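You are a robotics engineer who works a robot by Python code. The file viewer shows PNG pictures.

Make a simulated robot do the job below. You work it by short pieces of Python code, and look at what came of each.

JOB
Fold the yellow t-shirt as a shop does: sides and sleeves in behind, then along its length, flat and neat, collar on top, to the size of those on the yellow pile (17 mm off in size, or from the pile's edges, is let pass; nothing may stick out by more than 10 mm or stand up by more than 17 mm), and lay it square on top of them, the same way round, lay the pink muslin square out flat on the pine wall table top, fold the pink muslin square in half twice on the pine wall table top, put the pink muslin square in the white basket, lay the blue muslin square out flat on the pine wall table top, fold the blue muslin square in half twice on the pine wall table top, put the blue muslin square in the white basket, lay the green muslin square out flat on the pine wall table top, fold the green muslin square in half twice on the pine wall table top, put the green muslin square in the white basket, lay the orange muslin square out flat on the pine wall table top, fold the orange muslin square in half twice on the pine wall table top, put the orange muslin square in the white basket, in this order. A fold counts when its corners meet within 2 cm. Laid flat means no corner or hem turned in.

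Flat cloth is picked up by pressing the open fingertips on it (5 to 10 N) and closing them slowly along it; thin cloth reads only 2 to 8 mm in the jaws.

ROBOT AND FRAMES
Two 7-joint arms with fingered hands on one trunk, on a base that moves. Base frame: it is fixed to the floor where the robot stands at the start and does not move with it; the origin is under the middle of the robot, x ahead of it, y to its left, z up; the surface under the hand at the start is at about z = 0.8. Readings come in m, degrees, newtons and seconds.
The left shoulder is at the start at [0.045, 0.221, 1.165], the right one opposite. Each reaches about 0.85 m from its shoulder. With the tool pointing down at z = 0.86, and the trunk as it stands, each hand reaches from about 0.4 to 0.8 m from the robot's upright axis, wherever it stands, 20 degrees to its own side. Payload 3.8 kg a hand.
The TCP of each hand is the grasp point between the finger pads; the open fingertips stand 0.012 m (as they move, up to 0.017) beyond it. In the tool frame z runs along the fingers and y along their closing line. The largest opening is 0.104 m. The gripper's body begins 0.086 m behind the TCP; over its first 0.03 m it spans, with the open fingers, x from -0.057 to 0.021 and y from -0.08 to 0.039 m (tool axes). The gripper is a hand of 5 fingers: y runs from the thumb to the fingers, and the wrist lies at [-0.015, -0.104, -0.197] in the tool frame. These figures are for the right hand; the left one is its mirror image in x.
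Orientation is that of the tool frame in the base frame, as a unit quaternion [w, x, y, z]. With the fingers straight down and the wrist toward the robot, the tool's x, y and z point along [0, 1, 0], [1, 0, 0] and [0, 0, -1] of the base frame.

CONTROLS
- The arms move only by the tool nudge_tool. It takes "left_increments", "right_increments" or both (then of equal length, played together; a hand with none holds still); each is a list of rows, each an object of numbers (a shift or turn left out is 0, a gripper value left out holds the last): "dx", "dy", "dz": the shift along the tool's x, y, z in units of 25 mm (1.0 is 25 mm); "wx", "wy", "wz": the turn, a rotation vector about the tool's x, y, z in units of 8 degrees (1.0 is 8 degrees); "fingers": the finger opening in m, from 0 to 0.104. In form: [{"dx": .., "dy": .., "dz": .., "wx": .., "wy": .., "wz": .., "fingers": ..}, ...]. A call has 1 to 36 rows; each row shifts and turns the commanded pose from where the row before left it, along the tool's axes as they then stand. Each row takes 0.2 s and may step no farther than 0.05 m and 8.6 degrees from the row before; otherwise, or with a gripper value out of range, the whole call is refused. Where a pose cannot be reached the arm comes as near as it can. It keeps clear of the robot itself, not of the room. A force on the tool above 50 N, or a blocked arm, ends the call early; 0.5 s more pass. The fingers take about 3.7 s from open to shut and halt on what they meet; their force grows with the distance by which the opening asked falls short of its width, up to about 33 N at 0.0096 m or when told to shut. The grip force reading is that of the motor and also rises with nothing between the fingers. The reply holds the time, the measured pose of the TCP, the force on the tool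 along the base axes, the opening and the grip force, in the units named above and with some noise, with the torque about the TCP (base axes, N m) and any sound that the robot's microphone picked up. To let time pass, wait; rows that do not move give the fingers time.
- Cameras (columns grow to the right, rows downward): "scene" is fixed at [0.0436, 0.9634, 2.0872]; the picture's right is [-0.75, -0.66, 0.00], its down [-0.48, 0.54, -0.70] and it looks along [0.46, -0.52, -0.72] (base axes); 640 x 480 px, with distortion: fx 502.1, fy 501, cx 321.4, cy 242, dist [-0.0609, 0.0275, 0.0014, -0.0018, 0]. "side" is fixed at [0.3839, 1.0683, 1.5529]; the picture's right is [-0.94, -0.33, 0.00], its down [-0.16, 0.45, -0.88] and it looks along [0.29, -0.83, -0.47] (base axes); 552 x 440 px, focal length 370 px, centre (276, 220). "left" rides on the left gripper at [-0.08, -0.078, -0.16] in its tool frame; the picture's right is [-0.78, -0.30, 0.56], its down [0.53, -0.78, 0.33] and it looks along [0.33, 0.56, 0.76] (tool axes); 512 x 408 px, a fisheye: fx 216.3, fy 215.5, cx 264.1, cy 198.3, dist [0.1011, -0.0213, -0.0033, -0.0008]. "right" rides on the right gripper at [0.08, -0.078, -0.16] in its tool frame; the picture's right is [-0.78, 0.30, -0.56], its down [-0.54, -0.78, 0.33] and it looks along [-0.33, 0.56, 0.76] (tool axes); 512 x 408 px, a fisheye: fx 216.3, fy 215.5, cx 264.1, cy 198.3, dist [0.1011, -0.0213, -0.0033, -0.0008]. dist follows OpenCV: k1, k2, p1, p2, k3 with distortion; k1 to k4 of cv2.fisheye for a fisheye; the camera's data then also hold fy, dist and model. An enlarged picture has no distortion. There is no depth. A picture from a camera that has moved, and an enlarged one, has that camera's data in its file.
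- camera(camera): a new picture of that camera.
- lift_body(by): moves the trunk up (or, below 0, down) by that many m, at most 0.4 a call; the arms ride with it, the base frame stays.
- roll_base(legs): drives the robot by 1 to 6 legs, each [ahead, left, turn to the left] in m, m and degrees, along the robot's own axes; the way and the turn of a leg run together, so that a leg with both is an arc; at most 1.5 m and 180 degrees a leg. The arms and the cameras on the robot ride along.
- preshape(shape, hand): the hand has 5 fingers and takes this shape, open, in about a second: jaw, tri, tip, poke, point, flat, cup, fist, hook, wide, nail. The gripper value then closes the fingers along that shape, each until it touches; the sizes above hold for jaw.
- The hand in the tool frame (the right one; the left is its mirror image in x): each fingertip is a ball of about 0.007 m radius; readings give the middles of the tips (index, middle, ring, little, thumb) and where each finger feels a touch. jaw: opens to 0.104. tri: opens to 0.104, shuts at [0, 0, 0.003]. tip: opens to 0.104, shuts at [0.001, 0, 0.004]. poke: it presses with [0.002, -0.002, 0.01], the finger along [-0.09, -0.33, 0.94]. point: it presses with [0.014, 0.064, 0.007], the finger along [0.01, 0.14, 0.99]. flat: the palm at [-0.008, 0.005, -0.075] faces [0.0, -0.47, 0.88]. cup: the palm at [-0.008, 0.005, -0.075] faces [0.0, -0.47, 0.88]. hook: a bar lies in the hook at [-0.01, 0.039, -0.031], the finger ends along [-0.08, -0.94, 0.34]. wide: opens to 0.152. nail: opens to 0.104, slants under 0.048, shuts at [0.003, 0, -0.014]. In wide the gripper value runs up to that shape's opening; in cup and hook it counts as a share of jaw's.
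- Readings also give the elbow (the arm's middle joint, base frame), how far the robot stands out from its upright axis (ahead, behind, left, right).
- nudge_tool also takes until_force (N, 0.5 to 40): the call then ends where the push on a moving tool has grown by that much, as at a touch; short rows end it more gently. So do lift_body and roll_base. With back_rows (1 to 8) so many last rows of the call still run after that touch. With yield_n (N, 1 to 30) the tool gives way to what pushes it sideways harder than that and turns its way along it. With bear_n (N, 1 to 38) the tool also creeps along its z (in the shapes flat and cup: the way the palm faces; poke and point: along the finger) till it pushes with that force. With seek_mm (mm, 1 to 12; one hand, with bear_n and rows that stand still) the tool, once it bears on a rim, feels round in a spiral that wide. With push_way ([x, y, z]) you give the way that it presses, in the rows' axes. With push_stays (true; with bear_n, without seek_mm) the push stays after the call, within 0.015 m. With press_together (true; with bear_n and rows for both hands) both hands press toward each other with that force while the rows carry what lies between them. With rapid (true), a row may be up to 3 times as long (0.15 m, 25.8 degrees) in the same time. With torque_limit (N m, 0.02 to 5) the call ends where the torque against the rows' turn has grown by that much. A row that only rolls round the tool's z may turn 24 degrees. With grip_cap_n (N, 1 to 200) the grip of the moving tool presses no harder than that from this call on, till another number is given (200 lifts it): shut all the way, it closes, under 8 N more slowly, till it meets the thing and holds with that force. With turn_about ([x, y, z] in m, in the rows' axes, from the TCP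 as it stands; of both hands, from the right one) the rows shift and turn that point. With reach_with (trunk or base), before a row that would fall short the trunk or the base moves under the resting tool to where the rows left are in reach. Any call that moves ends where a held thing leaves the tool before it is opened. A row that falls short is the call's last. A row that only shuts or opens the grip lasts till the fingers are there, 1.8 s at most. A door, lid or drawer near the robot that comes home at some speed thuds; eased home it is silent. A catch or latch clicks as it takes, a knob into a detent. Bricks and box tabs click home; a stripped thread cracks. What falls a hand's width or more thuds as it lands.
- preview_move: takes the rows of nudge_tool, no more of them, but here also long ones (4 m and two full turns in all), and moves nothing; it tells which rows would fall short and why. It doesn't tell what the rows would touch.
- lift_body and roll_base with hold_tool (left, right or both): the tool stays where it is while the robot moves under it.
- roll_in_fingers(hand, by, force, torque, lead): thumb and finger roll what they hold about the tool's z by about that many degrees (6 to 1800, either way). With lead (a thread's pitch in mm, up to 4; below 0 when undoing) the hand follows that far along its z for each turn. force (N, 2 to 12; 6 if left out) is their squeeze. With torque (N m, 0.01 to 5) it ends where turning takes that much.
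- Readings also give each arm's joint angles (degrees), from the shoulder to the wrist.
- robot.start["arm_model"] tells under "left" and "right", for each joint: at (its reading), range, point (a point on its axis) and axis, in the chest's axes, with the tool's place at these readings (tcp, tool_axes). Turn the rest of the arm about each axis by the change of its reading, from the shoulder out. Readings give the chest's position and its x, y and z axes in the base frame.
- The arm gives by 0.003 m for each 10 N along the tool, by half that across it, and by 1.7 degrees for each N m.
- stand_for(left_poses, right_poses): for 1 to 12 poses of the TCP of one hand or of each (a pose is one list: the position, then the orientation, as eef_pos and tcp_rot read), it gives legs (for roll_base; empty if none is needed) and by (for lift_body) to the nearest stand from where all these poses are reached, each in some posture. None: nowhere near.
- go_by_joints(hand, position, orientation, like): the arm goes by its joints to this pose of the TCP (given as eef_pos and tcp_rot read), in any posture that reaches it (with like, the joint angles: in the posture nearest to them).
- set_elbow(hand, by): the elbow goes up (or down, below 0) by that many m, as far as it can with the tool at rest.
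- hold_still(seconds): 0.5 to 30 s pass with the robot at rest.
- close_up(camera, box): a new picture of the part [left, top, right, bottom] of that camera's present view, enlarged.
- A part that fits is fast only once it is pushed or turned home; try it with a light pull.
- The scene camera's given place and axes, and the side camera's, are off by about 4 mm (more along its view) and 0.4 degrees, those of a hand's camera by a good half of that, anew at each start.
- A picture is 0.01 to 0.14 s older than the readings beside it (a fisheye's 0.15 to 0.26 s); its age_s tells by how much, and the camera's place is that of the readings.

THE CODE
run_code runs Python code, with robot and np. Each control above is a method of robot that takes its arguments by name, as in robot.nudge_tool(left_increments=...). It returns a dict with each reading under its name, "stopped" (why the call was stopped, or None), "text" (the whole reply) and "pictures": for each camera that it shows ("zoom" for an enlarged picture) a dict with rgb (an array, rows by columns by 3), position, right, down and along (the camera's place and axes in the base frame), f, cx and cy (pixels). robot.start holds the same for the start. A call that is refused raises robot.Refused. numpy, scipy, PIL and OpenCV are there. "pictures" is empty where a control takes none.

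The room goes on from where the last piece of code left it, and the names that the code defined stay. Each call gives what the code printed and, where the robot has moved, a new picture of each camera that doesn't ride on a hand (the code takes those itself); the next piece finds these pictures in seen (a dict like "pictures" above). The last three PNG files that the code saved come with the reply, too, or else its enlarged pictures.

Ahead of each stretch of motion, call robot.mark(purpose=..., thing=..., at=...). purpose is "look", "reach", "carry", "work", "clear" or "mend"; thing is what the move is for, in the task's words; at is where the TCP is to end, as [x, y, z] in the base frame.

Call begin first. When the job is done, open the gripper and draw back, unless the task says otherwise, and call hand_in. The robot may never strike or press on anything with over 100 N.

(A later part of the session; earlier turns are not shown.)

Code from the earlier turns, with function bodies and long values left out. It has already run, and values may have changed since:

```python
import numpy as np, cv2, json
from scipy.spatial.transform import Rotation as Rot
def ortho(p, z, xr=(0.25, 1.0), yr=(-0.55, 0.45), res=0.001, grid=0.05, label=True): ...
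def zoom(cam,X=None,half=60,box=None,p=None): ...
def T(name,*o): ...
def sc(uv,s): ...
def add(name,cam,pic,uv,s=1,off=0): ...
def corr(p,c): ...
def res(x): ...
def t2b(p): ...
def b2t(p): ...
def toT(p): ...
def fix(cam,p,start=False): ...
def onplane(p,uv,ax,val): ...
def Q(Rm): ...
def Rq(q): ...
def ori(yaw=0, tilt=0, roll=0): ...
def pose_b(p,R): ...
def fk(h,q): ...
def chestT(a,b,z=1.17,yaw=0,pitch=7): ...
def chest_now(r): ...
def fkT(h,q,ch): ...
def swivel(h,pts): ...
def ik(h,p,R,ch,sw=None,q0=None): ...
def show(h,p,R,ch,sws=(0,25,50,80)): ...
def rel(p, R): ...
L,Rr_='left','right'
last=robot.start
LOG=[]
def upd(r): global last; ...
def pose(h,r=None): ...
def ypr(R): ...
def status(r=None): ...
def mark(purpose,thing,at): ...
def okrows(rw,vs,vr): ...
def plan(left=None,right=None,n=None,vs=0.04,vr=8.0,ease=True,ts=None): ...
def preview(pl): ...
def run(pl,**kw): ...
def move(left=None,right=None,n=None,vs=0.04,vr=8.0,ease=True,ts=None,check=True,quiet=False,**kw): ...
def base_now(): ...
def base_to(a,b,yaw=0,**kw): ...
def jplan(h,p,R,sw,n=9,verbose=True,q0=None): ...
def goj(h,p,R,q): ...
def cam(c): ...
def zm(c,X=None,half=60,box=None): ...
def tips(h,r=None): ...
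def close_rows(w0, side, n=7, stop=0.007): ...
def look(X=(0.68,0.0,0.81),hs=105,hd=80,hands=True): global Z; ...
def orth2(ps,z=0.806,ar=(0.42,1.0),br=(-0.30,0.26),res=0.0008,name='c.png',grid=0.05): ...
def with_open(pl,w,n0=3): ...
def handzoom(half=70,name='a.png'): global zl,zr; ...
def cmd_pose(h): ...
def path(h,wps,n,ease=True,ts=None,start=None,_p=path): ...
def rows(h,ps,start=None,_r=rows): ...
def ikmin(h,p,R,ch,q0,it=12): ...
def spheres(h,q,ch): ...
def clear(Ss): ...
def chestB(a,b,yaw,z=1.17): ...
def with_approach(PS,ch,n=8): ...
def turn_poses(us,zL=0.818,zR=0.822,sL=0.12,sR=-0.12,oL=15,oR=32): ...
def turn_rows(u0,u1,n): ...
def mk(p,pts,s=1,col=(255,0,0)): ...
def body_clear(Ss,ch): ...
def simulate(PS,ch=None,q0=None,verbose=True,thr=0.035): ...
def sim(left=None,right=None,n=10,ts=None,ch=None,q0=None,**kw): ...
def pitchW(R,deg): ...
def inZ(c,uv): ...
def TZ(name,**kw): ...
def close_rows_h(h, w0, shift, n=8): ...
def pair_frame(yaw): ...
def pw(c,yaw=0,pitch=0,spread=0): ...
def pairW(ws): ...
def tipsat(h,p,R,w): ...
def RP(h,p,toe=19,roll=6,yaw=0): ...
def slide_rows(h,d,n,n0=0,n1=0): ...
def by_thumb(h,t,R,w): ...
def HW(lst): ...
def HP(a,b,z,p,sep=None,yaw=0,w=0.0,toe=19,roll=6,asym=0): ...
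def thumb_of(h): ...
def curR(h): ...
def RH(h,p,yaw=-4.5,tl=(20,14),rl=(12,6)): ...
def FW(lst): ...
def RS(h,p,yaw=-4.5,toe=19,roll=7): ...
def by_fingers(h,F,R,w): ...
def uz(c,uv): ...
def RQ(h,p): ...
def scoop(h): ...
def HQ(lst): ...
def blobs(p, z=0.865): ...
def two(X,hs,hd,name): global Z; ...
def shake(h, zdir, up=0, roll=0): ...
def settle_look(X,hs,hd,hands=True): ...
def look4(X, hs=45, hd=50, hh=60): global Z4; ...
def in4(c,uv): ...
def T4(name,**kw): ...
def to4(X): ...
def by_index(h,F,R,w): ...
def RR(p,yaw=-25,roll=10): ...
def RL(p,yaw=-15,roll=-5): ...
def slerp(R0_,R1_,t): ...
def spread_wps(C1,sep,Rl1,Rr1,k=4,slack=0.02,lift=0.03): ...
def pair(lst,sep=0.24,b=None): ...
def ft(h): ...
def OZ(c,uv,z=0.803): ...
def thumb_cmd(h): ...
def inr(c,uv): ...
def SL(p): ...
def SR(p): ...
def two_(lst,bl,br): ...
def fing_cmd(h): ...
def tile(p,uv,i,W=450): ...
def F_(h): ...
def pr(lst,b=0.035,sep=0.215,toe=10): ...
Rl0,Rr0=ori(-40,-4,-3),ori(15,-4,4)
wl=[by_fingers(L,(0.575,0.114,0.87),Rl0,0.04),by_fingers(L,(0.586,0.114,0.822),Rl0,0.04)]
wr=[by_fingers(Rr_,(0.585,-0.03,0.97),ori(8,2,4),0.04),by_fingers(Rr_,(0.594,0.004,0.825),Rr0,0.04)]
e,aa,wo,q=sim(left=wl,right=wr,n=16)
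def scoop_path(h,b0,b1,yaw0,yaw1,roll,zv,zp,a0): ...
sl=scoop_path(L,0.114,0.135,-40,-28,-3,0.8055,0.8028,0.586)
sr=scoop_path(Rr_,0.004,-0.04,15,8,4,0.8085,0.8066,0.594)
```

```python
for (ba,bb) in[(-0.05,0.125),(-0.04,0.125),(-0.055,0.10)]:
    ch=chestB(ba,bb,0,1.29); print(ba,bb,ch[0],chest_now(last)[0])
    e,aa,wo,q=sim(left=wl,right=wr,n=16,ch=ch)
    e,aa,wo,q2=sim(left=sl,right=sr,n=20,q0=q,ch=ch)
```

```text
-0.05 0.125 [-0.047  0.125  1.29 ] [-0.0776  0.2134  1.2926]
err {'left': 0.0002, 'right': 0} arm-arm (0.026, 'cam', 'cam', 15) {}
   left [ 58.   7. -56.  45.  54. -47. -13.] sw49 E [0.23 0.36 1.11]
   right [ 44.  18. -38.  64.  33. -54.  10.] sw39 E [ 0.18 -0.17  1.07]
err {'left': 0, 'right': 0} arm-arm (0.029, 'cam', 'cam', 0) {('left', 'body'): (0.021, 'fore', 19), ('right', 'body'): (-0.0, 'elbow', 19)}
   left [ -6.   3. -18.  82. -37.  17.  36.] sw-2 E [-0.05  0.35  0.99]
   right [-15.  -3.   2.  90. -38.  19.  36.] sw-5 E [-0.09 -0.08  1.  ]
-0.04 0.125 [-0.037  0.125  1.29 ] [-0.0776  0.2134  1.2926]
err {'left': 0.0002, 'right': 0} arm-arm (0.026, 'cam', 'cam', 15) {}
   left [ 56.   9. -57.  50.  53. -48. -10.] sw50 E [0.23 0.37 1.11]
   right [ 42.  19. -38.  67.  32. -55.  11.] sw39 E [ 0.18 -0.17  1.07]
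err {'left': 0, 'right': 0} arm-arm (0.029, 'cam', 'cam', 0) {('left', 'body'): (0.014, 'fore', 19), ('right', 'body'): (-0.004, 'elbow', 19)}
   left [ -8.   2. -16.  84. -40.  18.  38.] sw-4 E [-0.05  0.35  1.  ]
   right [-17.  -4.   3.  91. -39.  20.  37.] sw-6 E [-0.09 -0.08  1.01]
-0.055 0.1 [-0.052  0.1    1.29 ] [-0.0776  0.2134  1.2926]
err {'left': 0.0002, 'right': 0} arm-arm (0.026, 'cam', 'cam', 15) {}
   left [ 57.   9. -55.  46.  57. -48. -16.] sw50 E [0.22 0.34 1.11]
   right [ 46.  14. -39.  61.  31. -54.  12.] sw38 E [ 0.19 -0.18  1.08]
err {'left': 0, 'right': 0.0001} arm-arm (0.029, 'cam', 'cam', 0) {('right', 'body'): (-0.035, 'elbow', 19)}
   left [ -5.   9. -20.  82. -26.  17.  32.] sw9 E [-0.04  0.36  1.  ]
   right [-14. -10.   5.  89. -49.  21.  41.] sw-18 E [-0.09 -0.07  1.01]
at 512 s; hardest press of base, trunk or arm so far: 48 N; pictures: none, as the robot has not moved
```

```python
def chestR(a,b,yaw=0,z=1.2926):
    c=chest_now(last); bn=base_now(); Rz=Rot.from_euler('z',yaw-bn[2],degrees=True).as_matrix()
    off=Rz@(c[0]-np.r_[bn[:2],0]); return np.r_[a,b,0]+off+np.array([0,0,z-c[0][2]]),Rz@c[1]
mark('reach','pink muslin square',(0.565,0.13,0.83))
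base_to(-0.05,0.128,0)
wl=[by_fingers(L,(0.565,0.112,0.875),Rl0,0.04),by_fingers(L,(0.585,0.114,0.824),Rl0,0.04)]
wr=[by_fingers(Rr_,(0.585,-0.05,0.97),ori(8,2,4),0.04),by_fingers(Rr_,(0.593,0.002,0.827),Rr0,0.04)]
e,aa,wo,q=sim(left=wl,right=wr,n=16)
assert aa[0]>0.005
move(left=wl,right=wr)
look4((0.59,0.06,0.81),hs=45,hd=45,hh=80)
```

```text
t 513.3 base [-0.053  0.126] 0.25 chest z 1.293
  left [0.4956 0.0213 0.93  ] ytr [-34.5   0.    0.5] w 0.0409 g 0.0 F [ 0.4 -0.4  0.3] E [0.2  0.35 1.12] sw49 [ 53   5 -62  70  33 -60  22]
  right [ 0.5246 -0.095   1.2239] ytr [-24.5  30.   -0. ] w 0.0416 g 0.0 F [-0.  -0.5  0.1] E [ 0.18 -0.22  1.14] sw42 [ 50  29 -32 114  -4 -98  48]
err {'left': 0.0001, 'right': 0} arm-arm (0.028, 'cam', 'cam', 15) {}
   left [ 59.  -3. -54.  24.  62. -43. -27.] sw47 E [0.22 0.31 1.15]
   right [ 44.  14. -39.  53.  35. -51.   6.] sw39 E [ 0.18 -0.15  1.09]
t 517.4 base [-0.053  0.128] -0.05 chest z 1.292
  left [0.5645 0.1343 0.8299] ytr [-40.   -3.6  -3.2] w 0.0416 g 0.1 F [ 0.4 -0.   0.4] E [0.22 0.31 1.14] sw46 [ 58  -2 -53  26  60 -44 -26]
  right [ 0.5677 -0.004   0.8331] ytr [15.1 -4.   4.1] w 0.0399 g 0.1 F [ 0.1 -0.1  0.3] E [ 0.18 -0.15  1.09] sw37 [ 43  14 -37  53  34 -51   5]
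at 517 s; hardest press of base, trunk or arm so far: 48 N; pictures: scene, side, a.png, b.png
```

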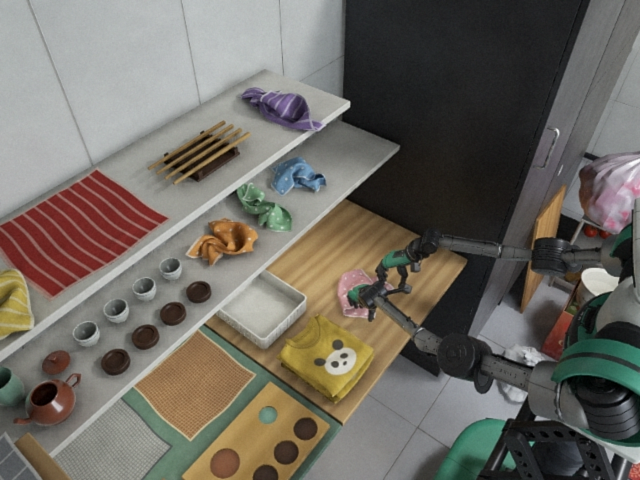

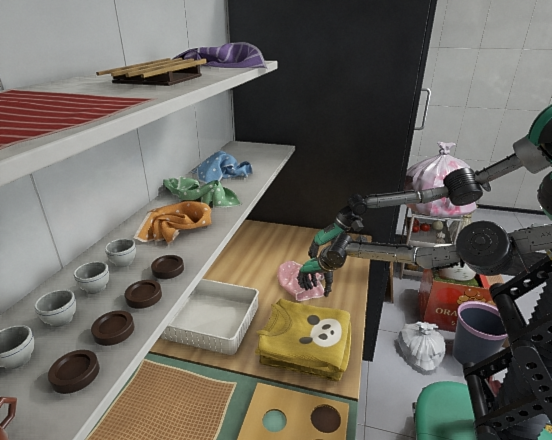

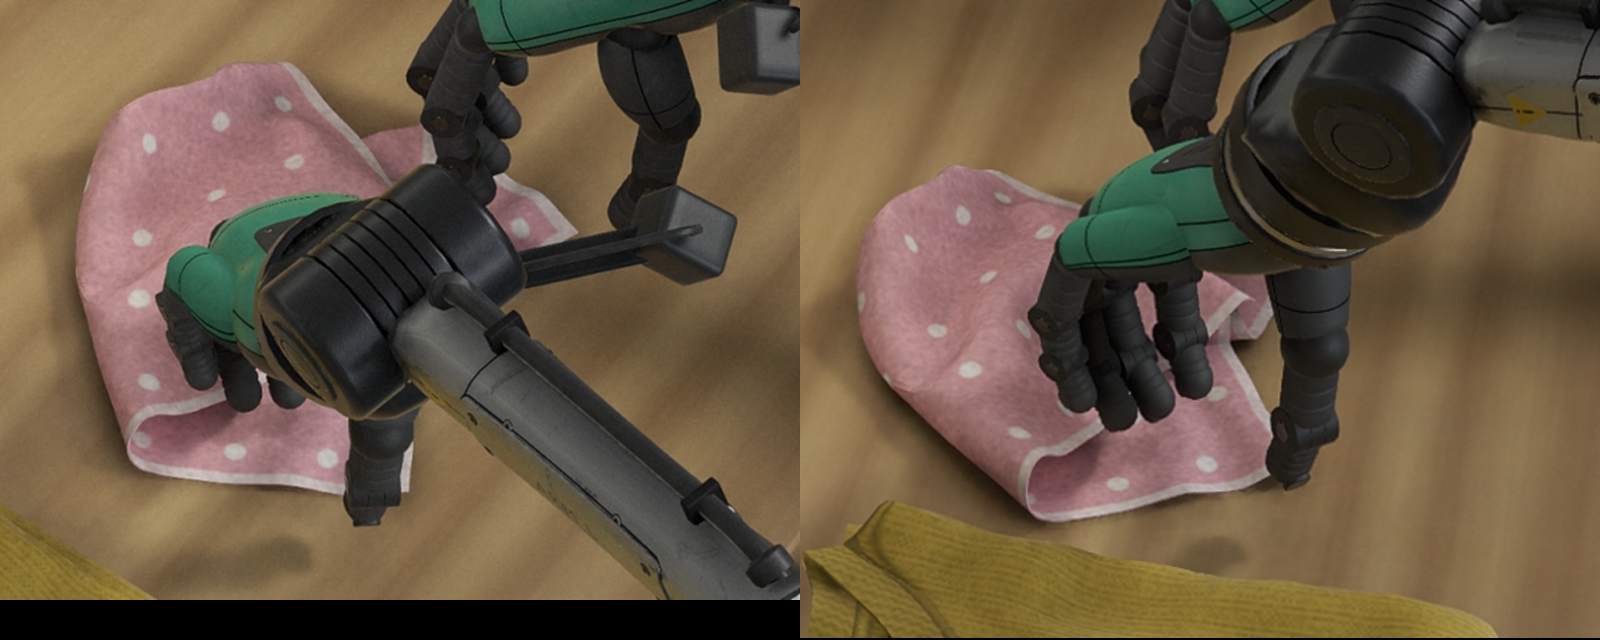

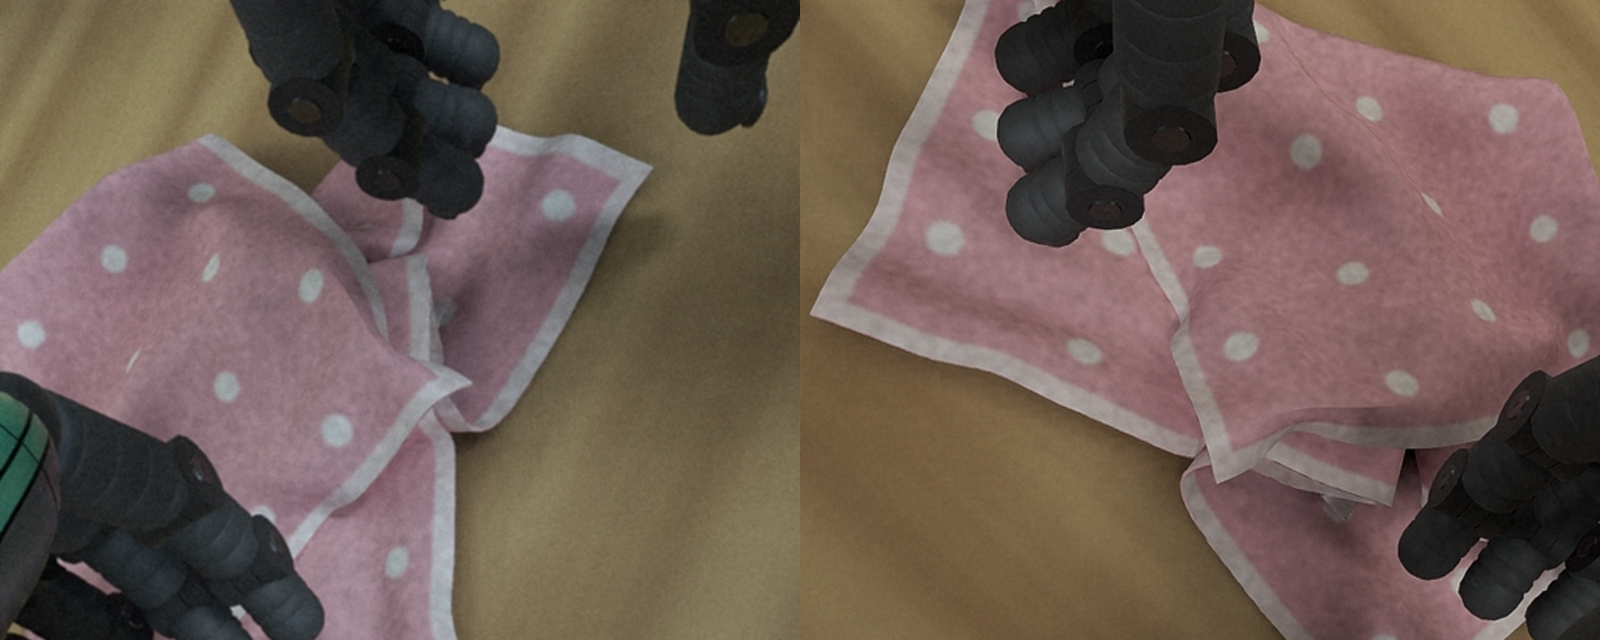

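```python
mark('work','pink muslin square',(0.56,0.13,0.81))
move(left=[by_fingers(L,(0.583,0.114,0.8055),Rl0,0.04)],right=[by_fingers(Rr_,(0.593,0.002,0.8085),Rr0,0.04)],n=5)
ft(L);ft(Rr_)
look4((0.59,0.06,0.81),hs=45,hd=45,hh=80)
```

```text
left hand would fall short: row 5 (row 5: the arm is stretched; short by 0.004 m and 0.0 degrees; the last pose is in reach with the trunk moved by -0.1 m; with reach_with the robot looks for a place from which the rows are in reach)
Traceback (most recent call last):
  File "code221", line 2, in <module>
    move(left=[by_fingers(L,(0.583,0.114,0.8055),Rl0,0.04)],right=[by_fingers(Rr_,(0.593,0.002,0.8085),Rr0,0.04)],n=5)
    ~~~~^^^^^^^^^^^^^^^^^^^^^^^^^^^^^^^^^^^^^^^^^^^^^^^^^^^^^^^^^^^^^^^^^^^^^^^^^^^^^^^^^^^^^^^^^^^^^^^^^^^^^^^^^^^^^^
  File "code13", line 69, in move
    if 'every row is in reach' not in t: print(t); raise Exception('out of reach')
                                                   ^^^^^^^^^^^^^^^^^^^^^^^^^^^^^^^
Exception: out of reach
at 517 s; hardest press of base, trunk or arm so far: 48 N; pictures: scene, side
```

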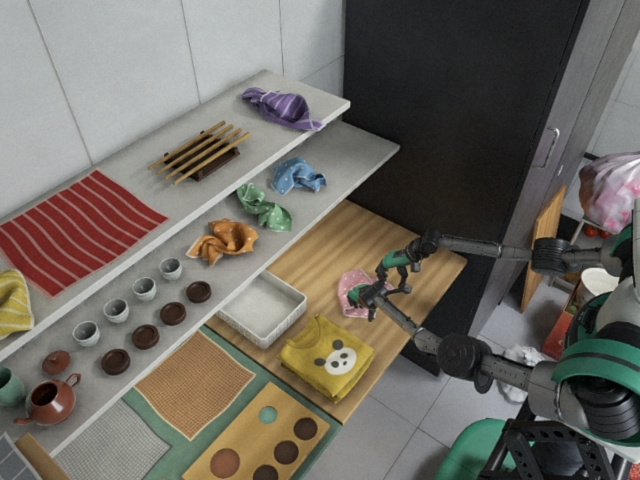

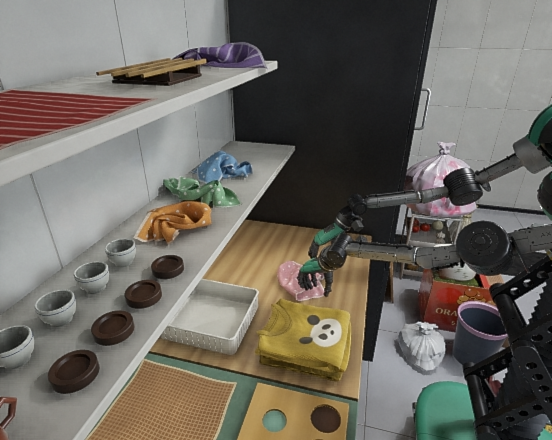

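```python
r=upd(robot.lift_body(by=-0.014)); status()
move(left=[by_fingers(L,(0.583,0.114,0.8055),Rl0,0.04)],right=[by_fingers(Rr_,(0.593,0.002,0.8085),Rr0,0.04)],n=3)
ft(L);ft(Rr_)
look4((0.59,0.06,0.81),hs=45,hd=45,hh=80)
```

```text
t 518.3 base [-0.053  0.128] -0.05 chest z 1.278
  left [0.565  0.1344 0.8163] ytr [-40.2  -4.   -3.1] w 0.0416 g 0.0 F [ 0.6 -0.1 -0.1] E [0.21 0.3  1.12] sw21 [ 54  -6 -29  27  38 -49 -30]
  right [ 0.568  -0.004   0.8192] ytr [14.9 -4.   3.9] w 0.0399 g 0.1 F [-0.  -0.2  0.1] E [ 0.17 -0.13  1.07] sw26 [ 40   9 -26  54  27 -54   0]
t 519.4 base [-0.053  0.128] -0.05 chest z 1.279
  left [0.5625 0.1308 0.8122] ytr [-39.7  -3.7  -3.1] w 0.042 g 0.2 F [ 0.3 -0.3  2.5] E [0.21 0.3  1.12] sw27 [ 54  -5 -35  27  43 -46 -28]
  right [ 0.5666 -0.005   0.8157] ytr [14.9 -3.9  3.9] w 0.0399 g 0.0 F [0.3 0.1 1.5] E [ 0.17 -0.13  1.07] sw26 [ 40   9 -26  54  27 -53   0]
    left_width: 0.042
    left_gripper_force: 0.2
    left_fingertips: [[-0.0062, 0.0279, 0.0047], [0.0104, 0.0269, 0.0037], [0.027, 0.0279, 0.0009], [0.0423, 0.0297, -0.0115], [0.0003, -0.0272, 0.003]]
    right_width: 0.0399
    right_gripper_force: 0.0
    right_fingertips: [[0.0064, 0.0268, 0.0034], [-0.0107, 0.0273, 0.0036], [-0.029, 0.0278, 0.0003], [-0.0429, 0.0299, -0.0127], [0.0001, -0.0283, 0.0034]]
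at 519 s; hardest press of base, trunk or arm so far: 48 N; pictures: scene, side, a.png, b.png
```

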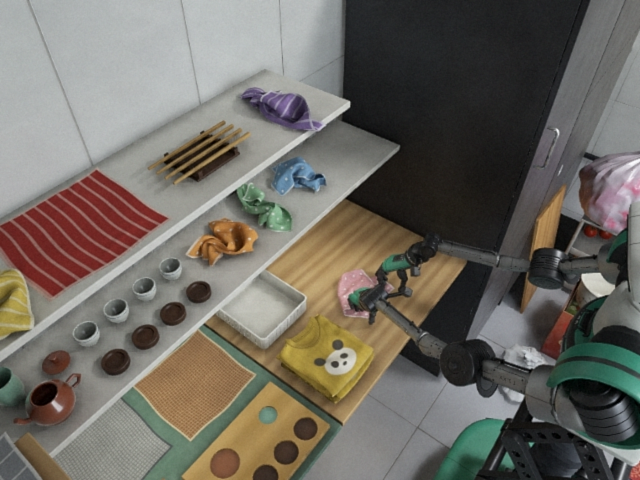

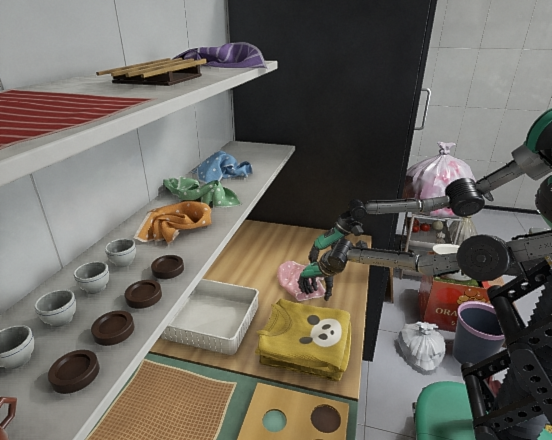

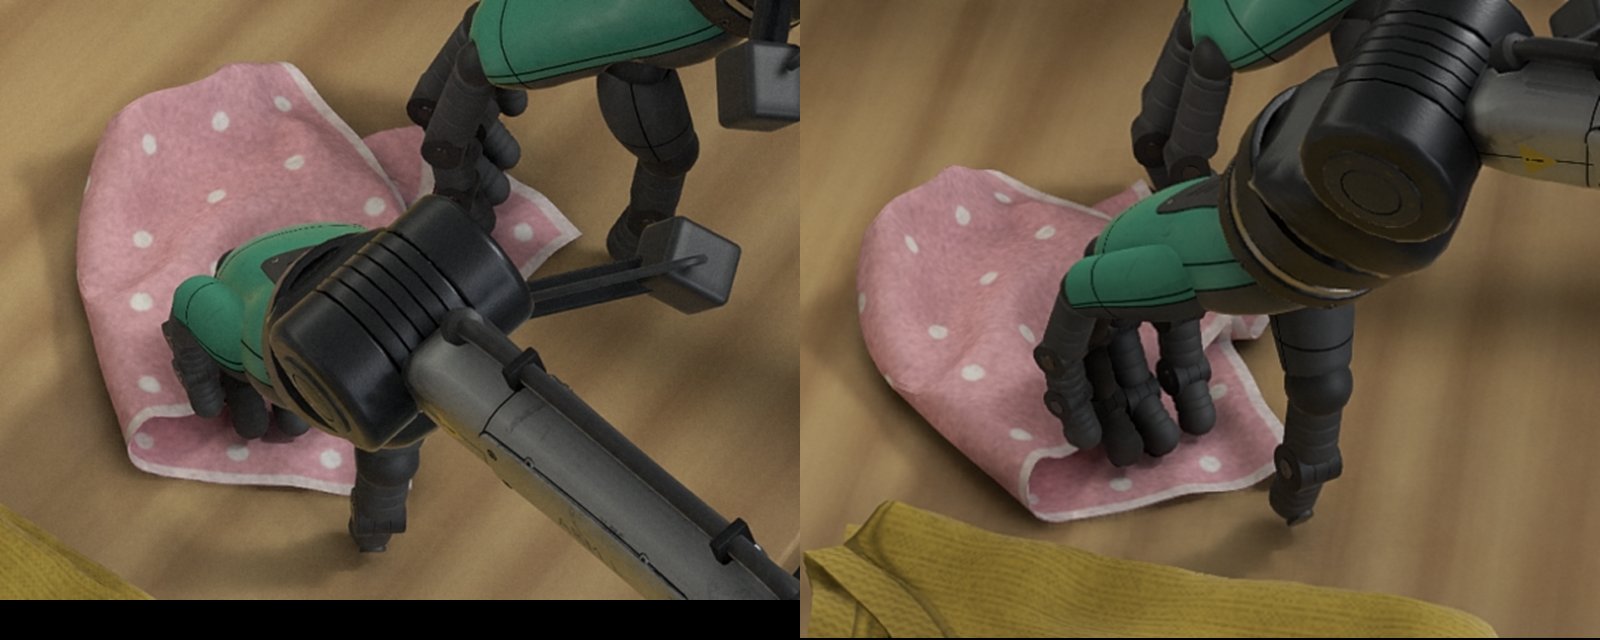

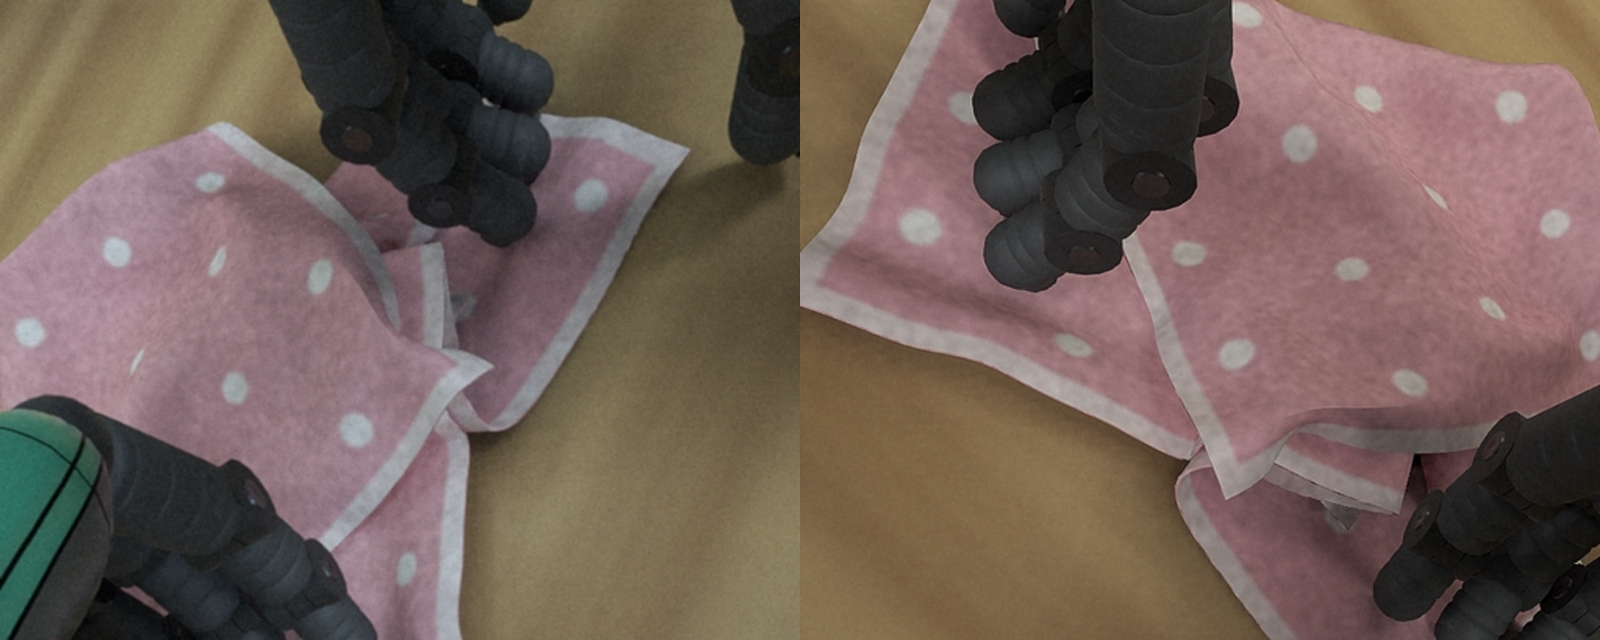

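```python
mark('work','pink muslin square',(0.445,0.135,0.81))
wl=[by_fingers(L,(0.573,0.1145,0.8042),ori(-39,-4,-3),0.04),by_fingers(L,(0.52,0.119,0.8042),ori(-34,-4,-3),0.04),by_fingers(L,(0.466,0.122,0.8042),ori(-28,-4,-3),0.04)]
wr=[by_fingers(Rr_,(0.583,-0.003,0.8068),ori(15,-4,4),0.04),by_fingers(Rr_,(0.525,-0.032,0.8068),ori(13,-4,4),0.04),by_fingers(Rr_,(0.466,-0.058,0.8068),ori(12,-4,4),0.04)]
move(left=wl,right=wr,n=12)
look4((0.52,0.04,0.81),hs=55,hd=55,hh=100)
```

```text
t 522.3 base [-0.053  0.128] -0.05 chest z 1.278
  left [0.443  0.1345 0.812 ] ytr [-28.3  -3.5  -2.9] w 0.0413 g 0.0 F [ 1.3 -0.9  5. ] E [0.11 0.4  1.02] sw32 [ 27  14 -43  83  22 -59  13]
  right [ 0.4411 -0.0642  0.8158] ytr [12.2 -3.6  4. ] w 0.0395 g 0.0 F [1.6 0.6 7.3] E [ 0.04 -0.21  1.02] sw33 [ 12  25 -20  94  26 -61   9]
at 522 s; hardest press of base, trunk or arm so far: 48 N; pictures: scene, side, a.png, b.png
```

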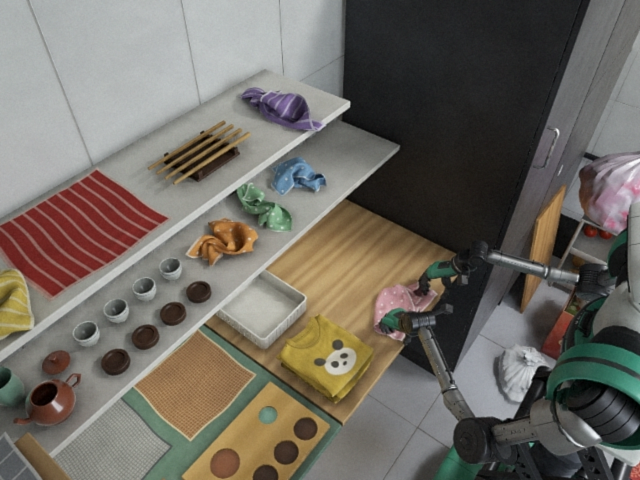

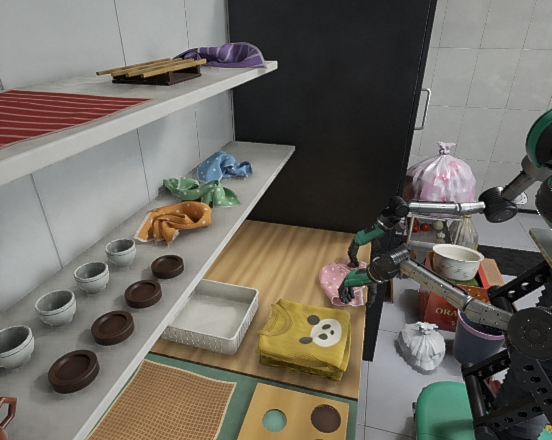

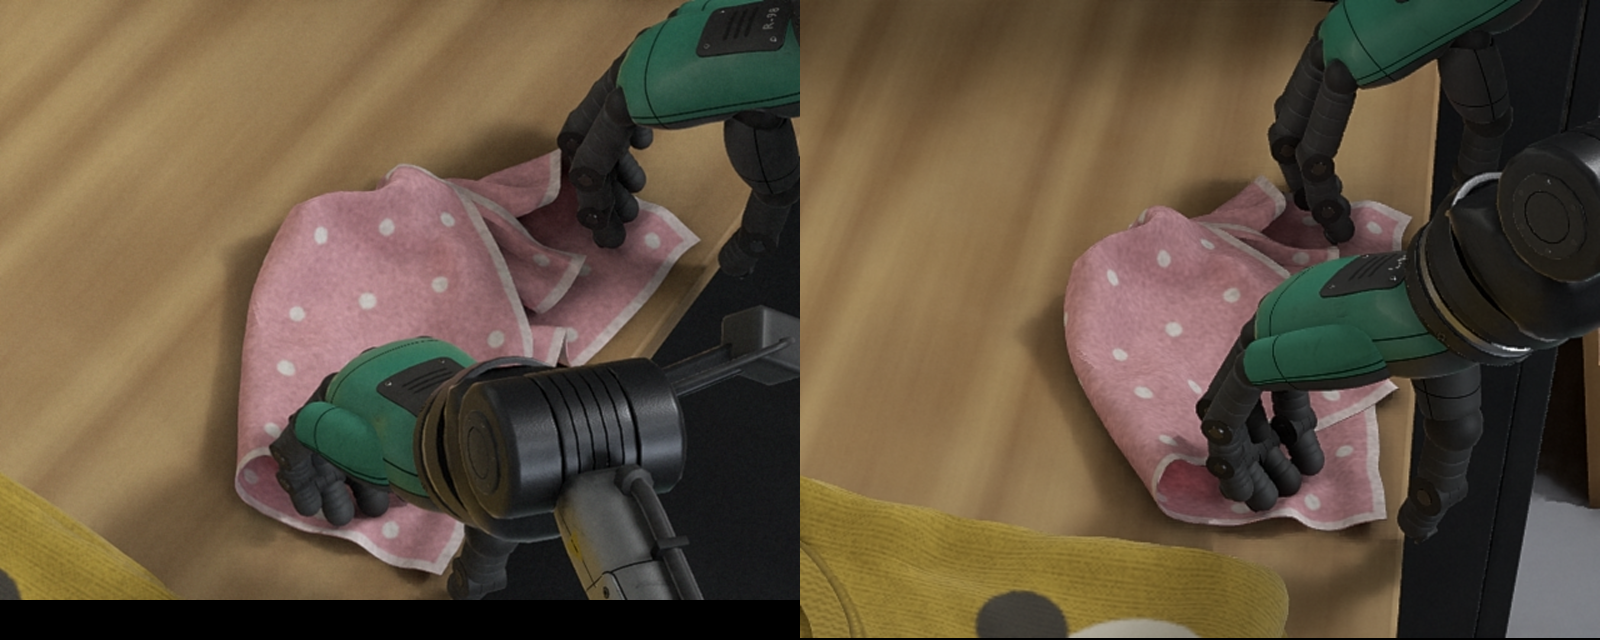

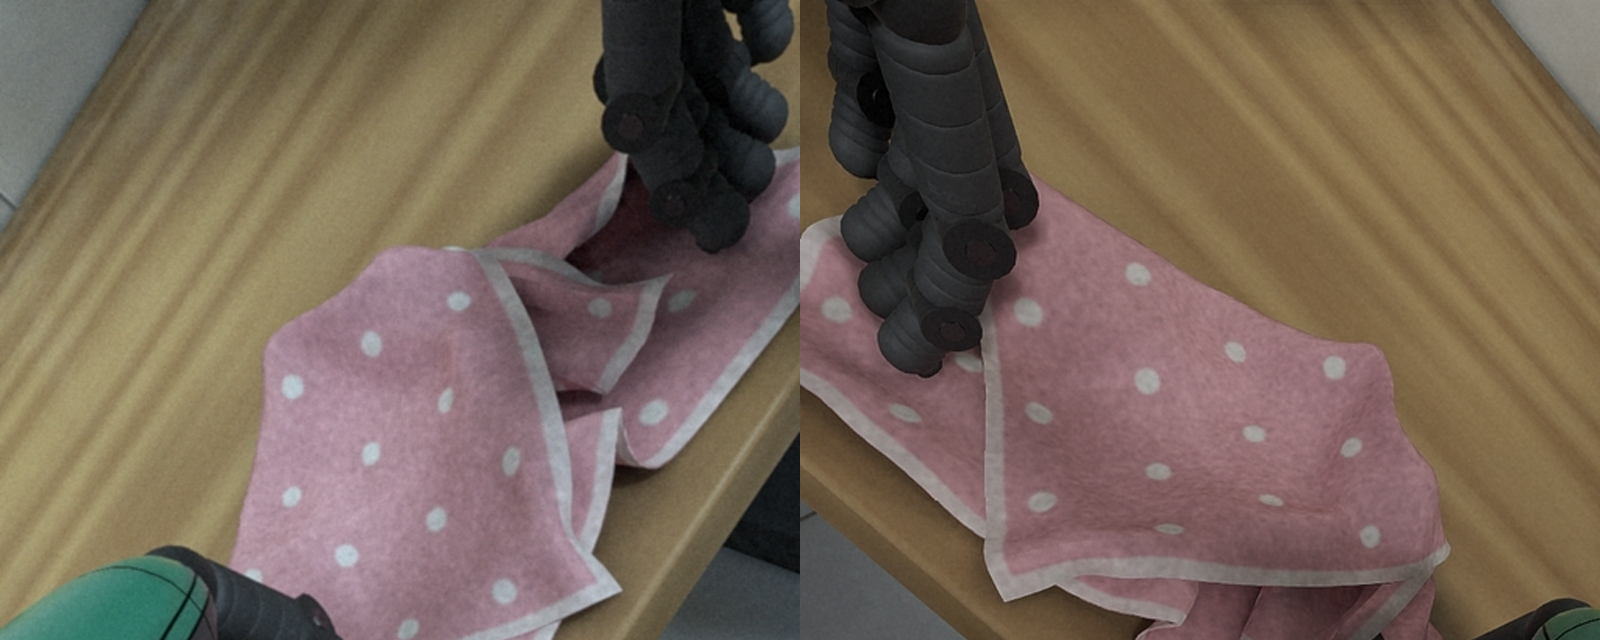

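```python
def tipdown(h,b,yaw0,yaw1,roll,zv,zp,w0=0.04,w1=0.04,b1=None):
    out=[]; b1=b if b1 is None else b1
    for t,a,p in[(0.3,0.455,8),(0.65,0.445,28),(1,0.433,46)]:
        out.append(by_fingers(h,(a,b+(b1-b)*t,zv+(zp-zv)*np.clip((p+4)/40,0,1)),ori(yaw0+(yaw1-yaw0)*t,p,roll),w0+(w1-w0)*t))
    return out
wl=tipdown(L,0.122,-28,-24,-2,0.8048,0.8026,b1=0.124); wr=tipdown(Rr_,-0.058,12,14,3,0.8082,0.8066,b1=-0.064)
e,aa,wo,q=sim(left=wl,right=wr,n=12)
assert aa[0]>0.005
move(left=wl,right=wr,n=10)
look4((0.43,0.04,0.80),hs=55,hd=55,hh=130)
```

```text
err {'left': 0, 'right': 0} arm-arm (0.072, 'cam', 'cam', 0) {('left', 'body'): (0.004, 'fore', 11)}
   left [ -8.   0. -19.  80. -23.  13.  21.] sw-6 E [-0.06  0.34  0.99]
   right [-14.  21. -14.  87.  12.  16.   8.] sw34 E [-0.08 -0.19  1.01]
t 524.9 base [-0.053  0.128] -0.05 chest z 1.279
  left [0.4126 0.1324 0.7891] ytr [-24.   45.8  -1.9] w 0.0413 g 0.1 F [-0.6 -0.5  4.8] E [-0.06  0.34  0.99] sw-5 [ -9   1 -20  81 -22  12  20]
  right [ 0.4106 -0.0687  0.7932] ytr [14.1 45.9  3. ] w 0.0399 g 0.0 F [ 1.2 -0.6  4.7] E [-0.08 -0.2   1.01] sw34 [-14  22 -14  88  12  15   8]
at 525 s; hardest press of base, trunk or arm so far: 48 N; pictures: scene, side, a.png, b.png
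```

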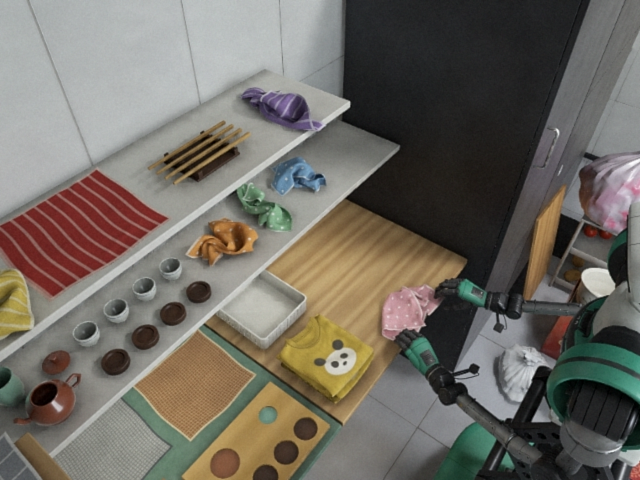

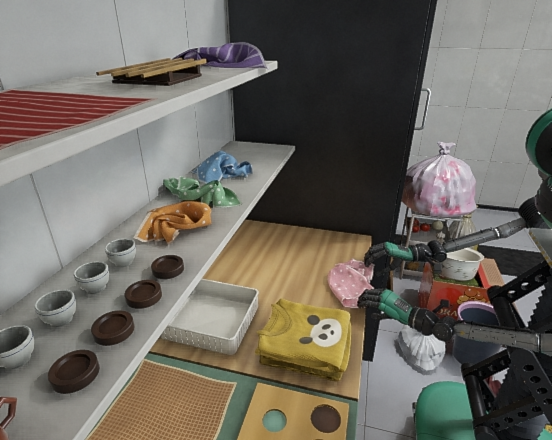

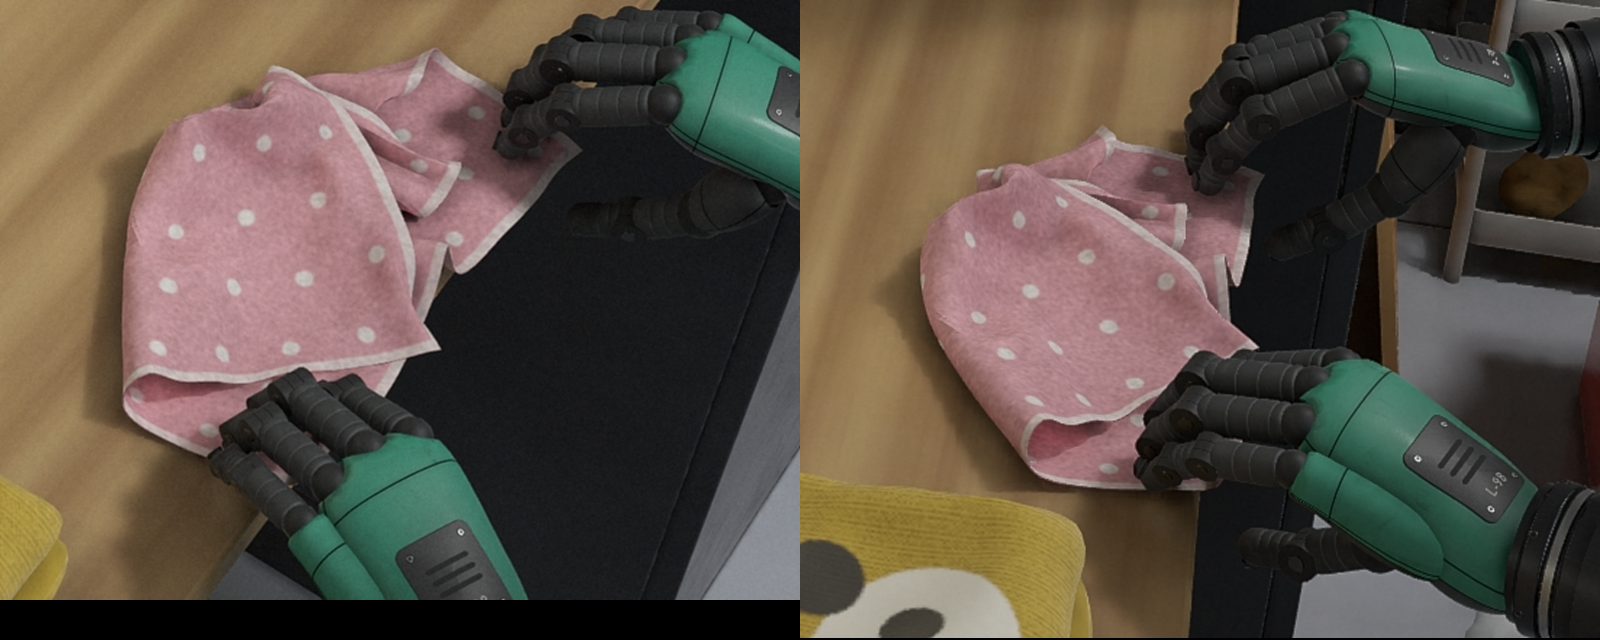

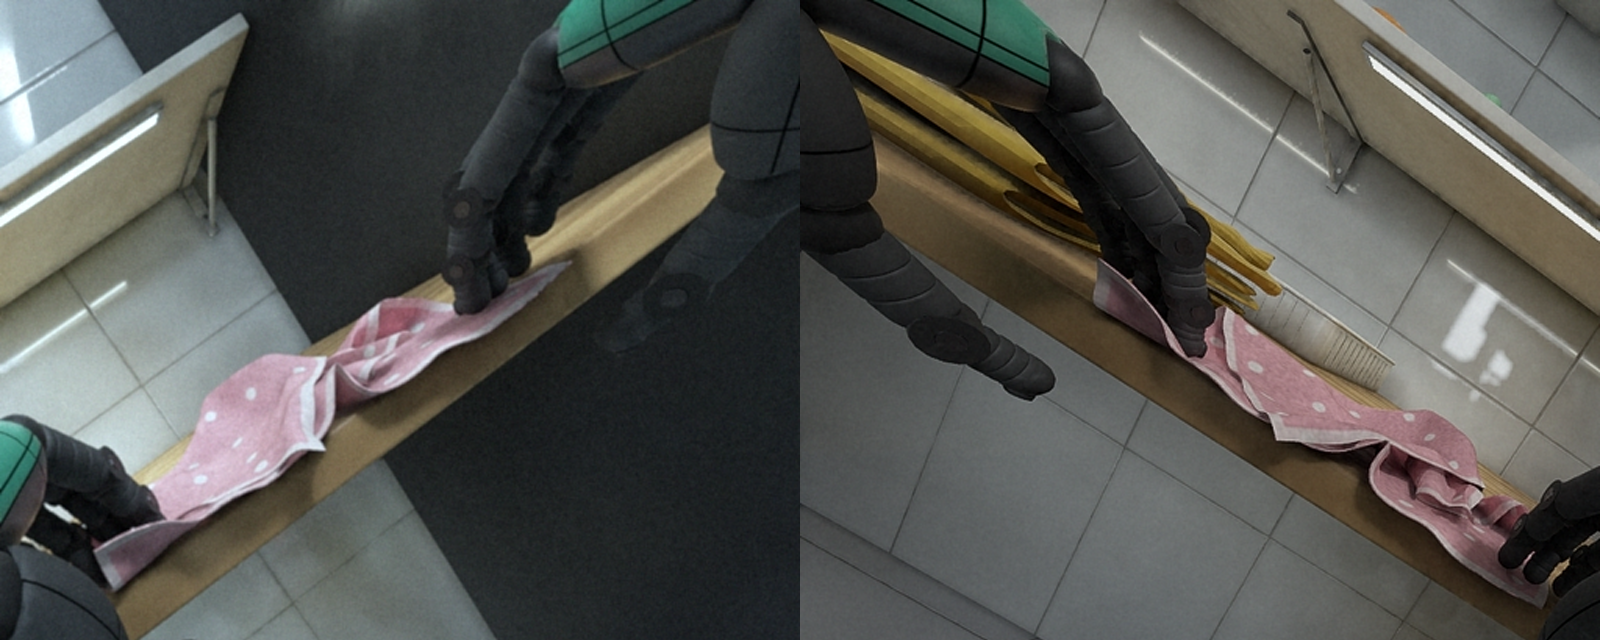

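```python
def scoop_wps(h,b,R,z0,w0=0.04,a0=0.428,rise=0.009):
    return [by_fingers(h,(a0+0.002,b,z0),R,w0*0.8),by_fingers(h,(a0,b,z0+0.0005),R,w0*0.6),by_fingers(h,(a0,b,z0+0.001),R,w0*0.42),by_fingers(h,(a0,b,z0+rise*0.45),R,w0*0.22),by_fingers(h,(a0,b,z0+rise),R,0.0)]
def hold_rows(hs,n=3,w=0.0): return upd(robot.nudge_tool(**{h+'_increments':[{'fingers':w}]*n for h in hs}))
wl=scoop_wps(L,0.124,ori(-24,46,-2),0.8028); wr=scoop_wps(Rr_,-0.064,ori(14,46,3),0.8066)
pl=plan(left=wl,right=wr,n=10,ease=False,ts=[0.2,0.4,0.6,0.8,1.0])
print([round(r['fingers'],4) for r in pl['left_increments']])
for k in pl: pl[k]+=[{'fingers':0.0}]*3
print(preview(pl)); run(pl); status()
look4((0.43,0.04,0.80),hs=55,hd=55,hh=130)
```

```text
[0.0367, 0.032, 0.028, 0.024, 0.0204, 0.0168, 0.0128, 0.0088, 0.0044, 0.0]
every row is in reach
t 528.6 base [-0.053  0.128] -0.05 chest z 1.278
  left [0.4202 0.1272 0.8095] ytr [-23.8  45.4  -1.9] w 0.0 g 5.0 F [-4.3  0.2  1. ] E [-0.06  0.34  0.98] sw-4 [ -8   2 -21  85 -22   7  21]
  right [ 0.4198 -0.0658  0.813 ] ytr [13.6 45.8  2.9] w 0.0049 g 4.5 F [-1.1 -0.2  0.4] E [-0.08 -0.19  1.01] sw31 [-14  21 -12  92  12  11   7]
at 532 s; hardest press of base, trunk or arm so far: 48 N; pictures: scene, side, a.png, b.png
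```

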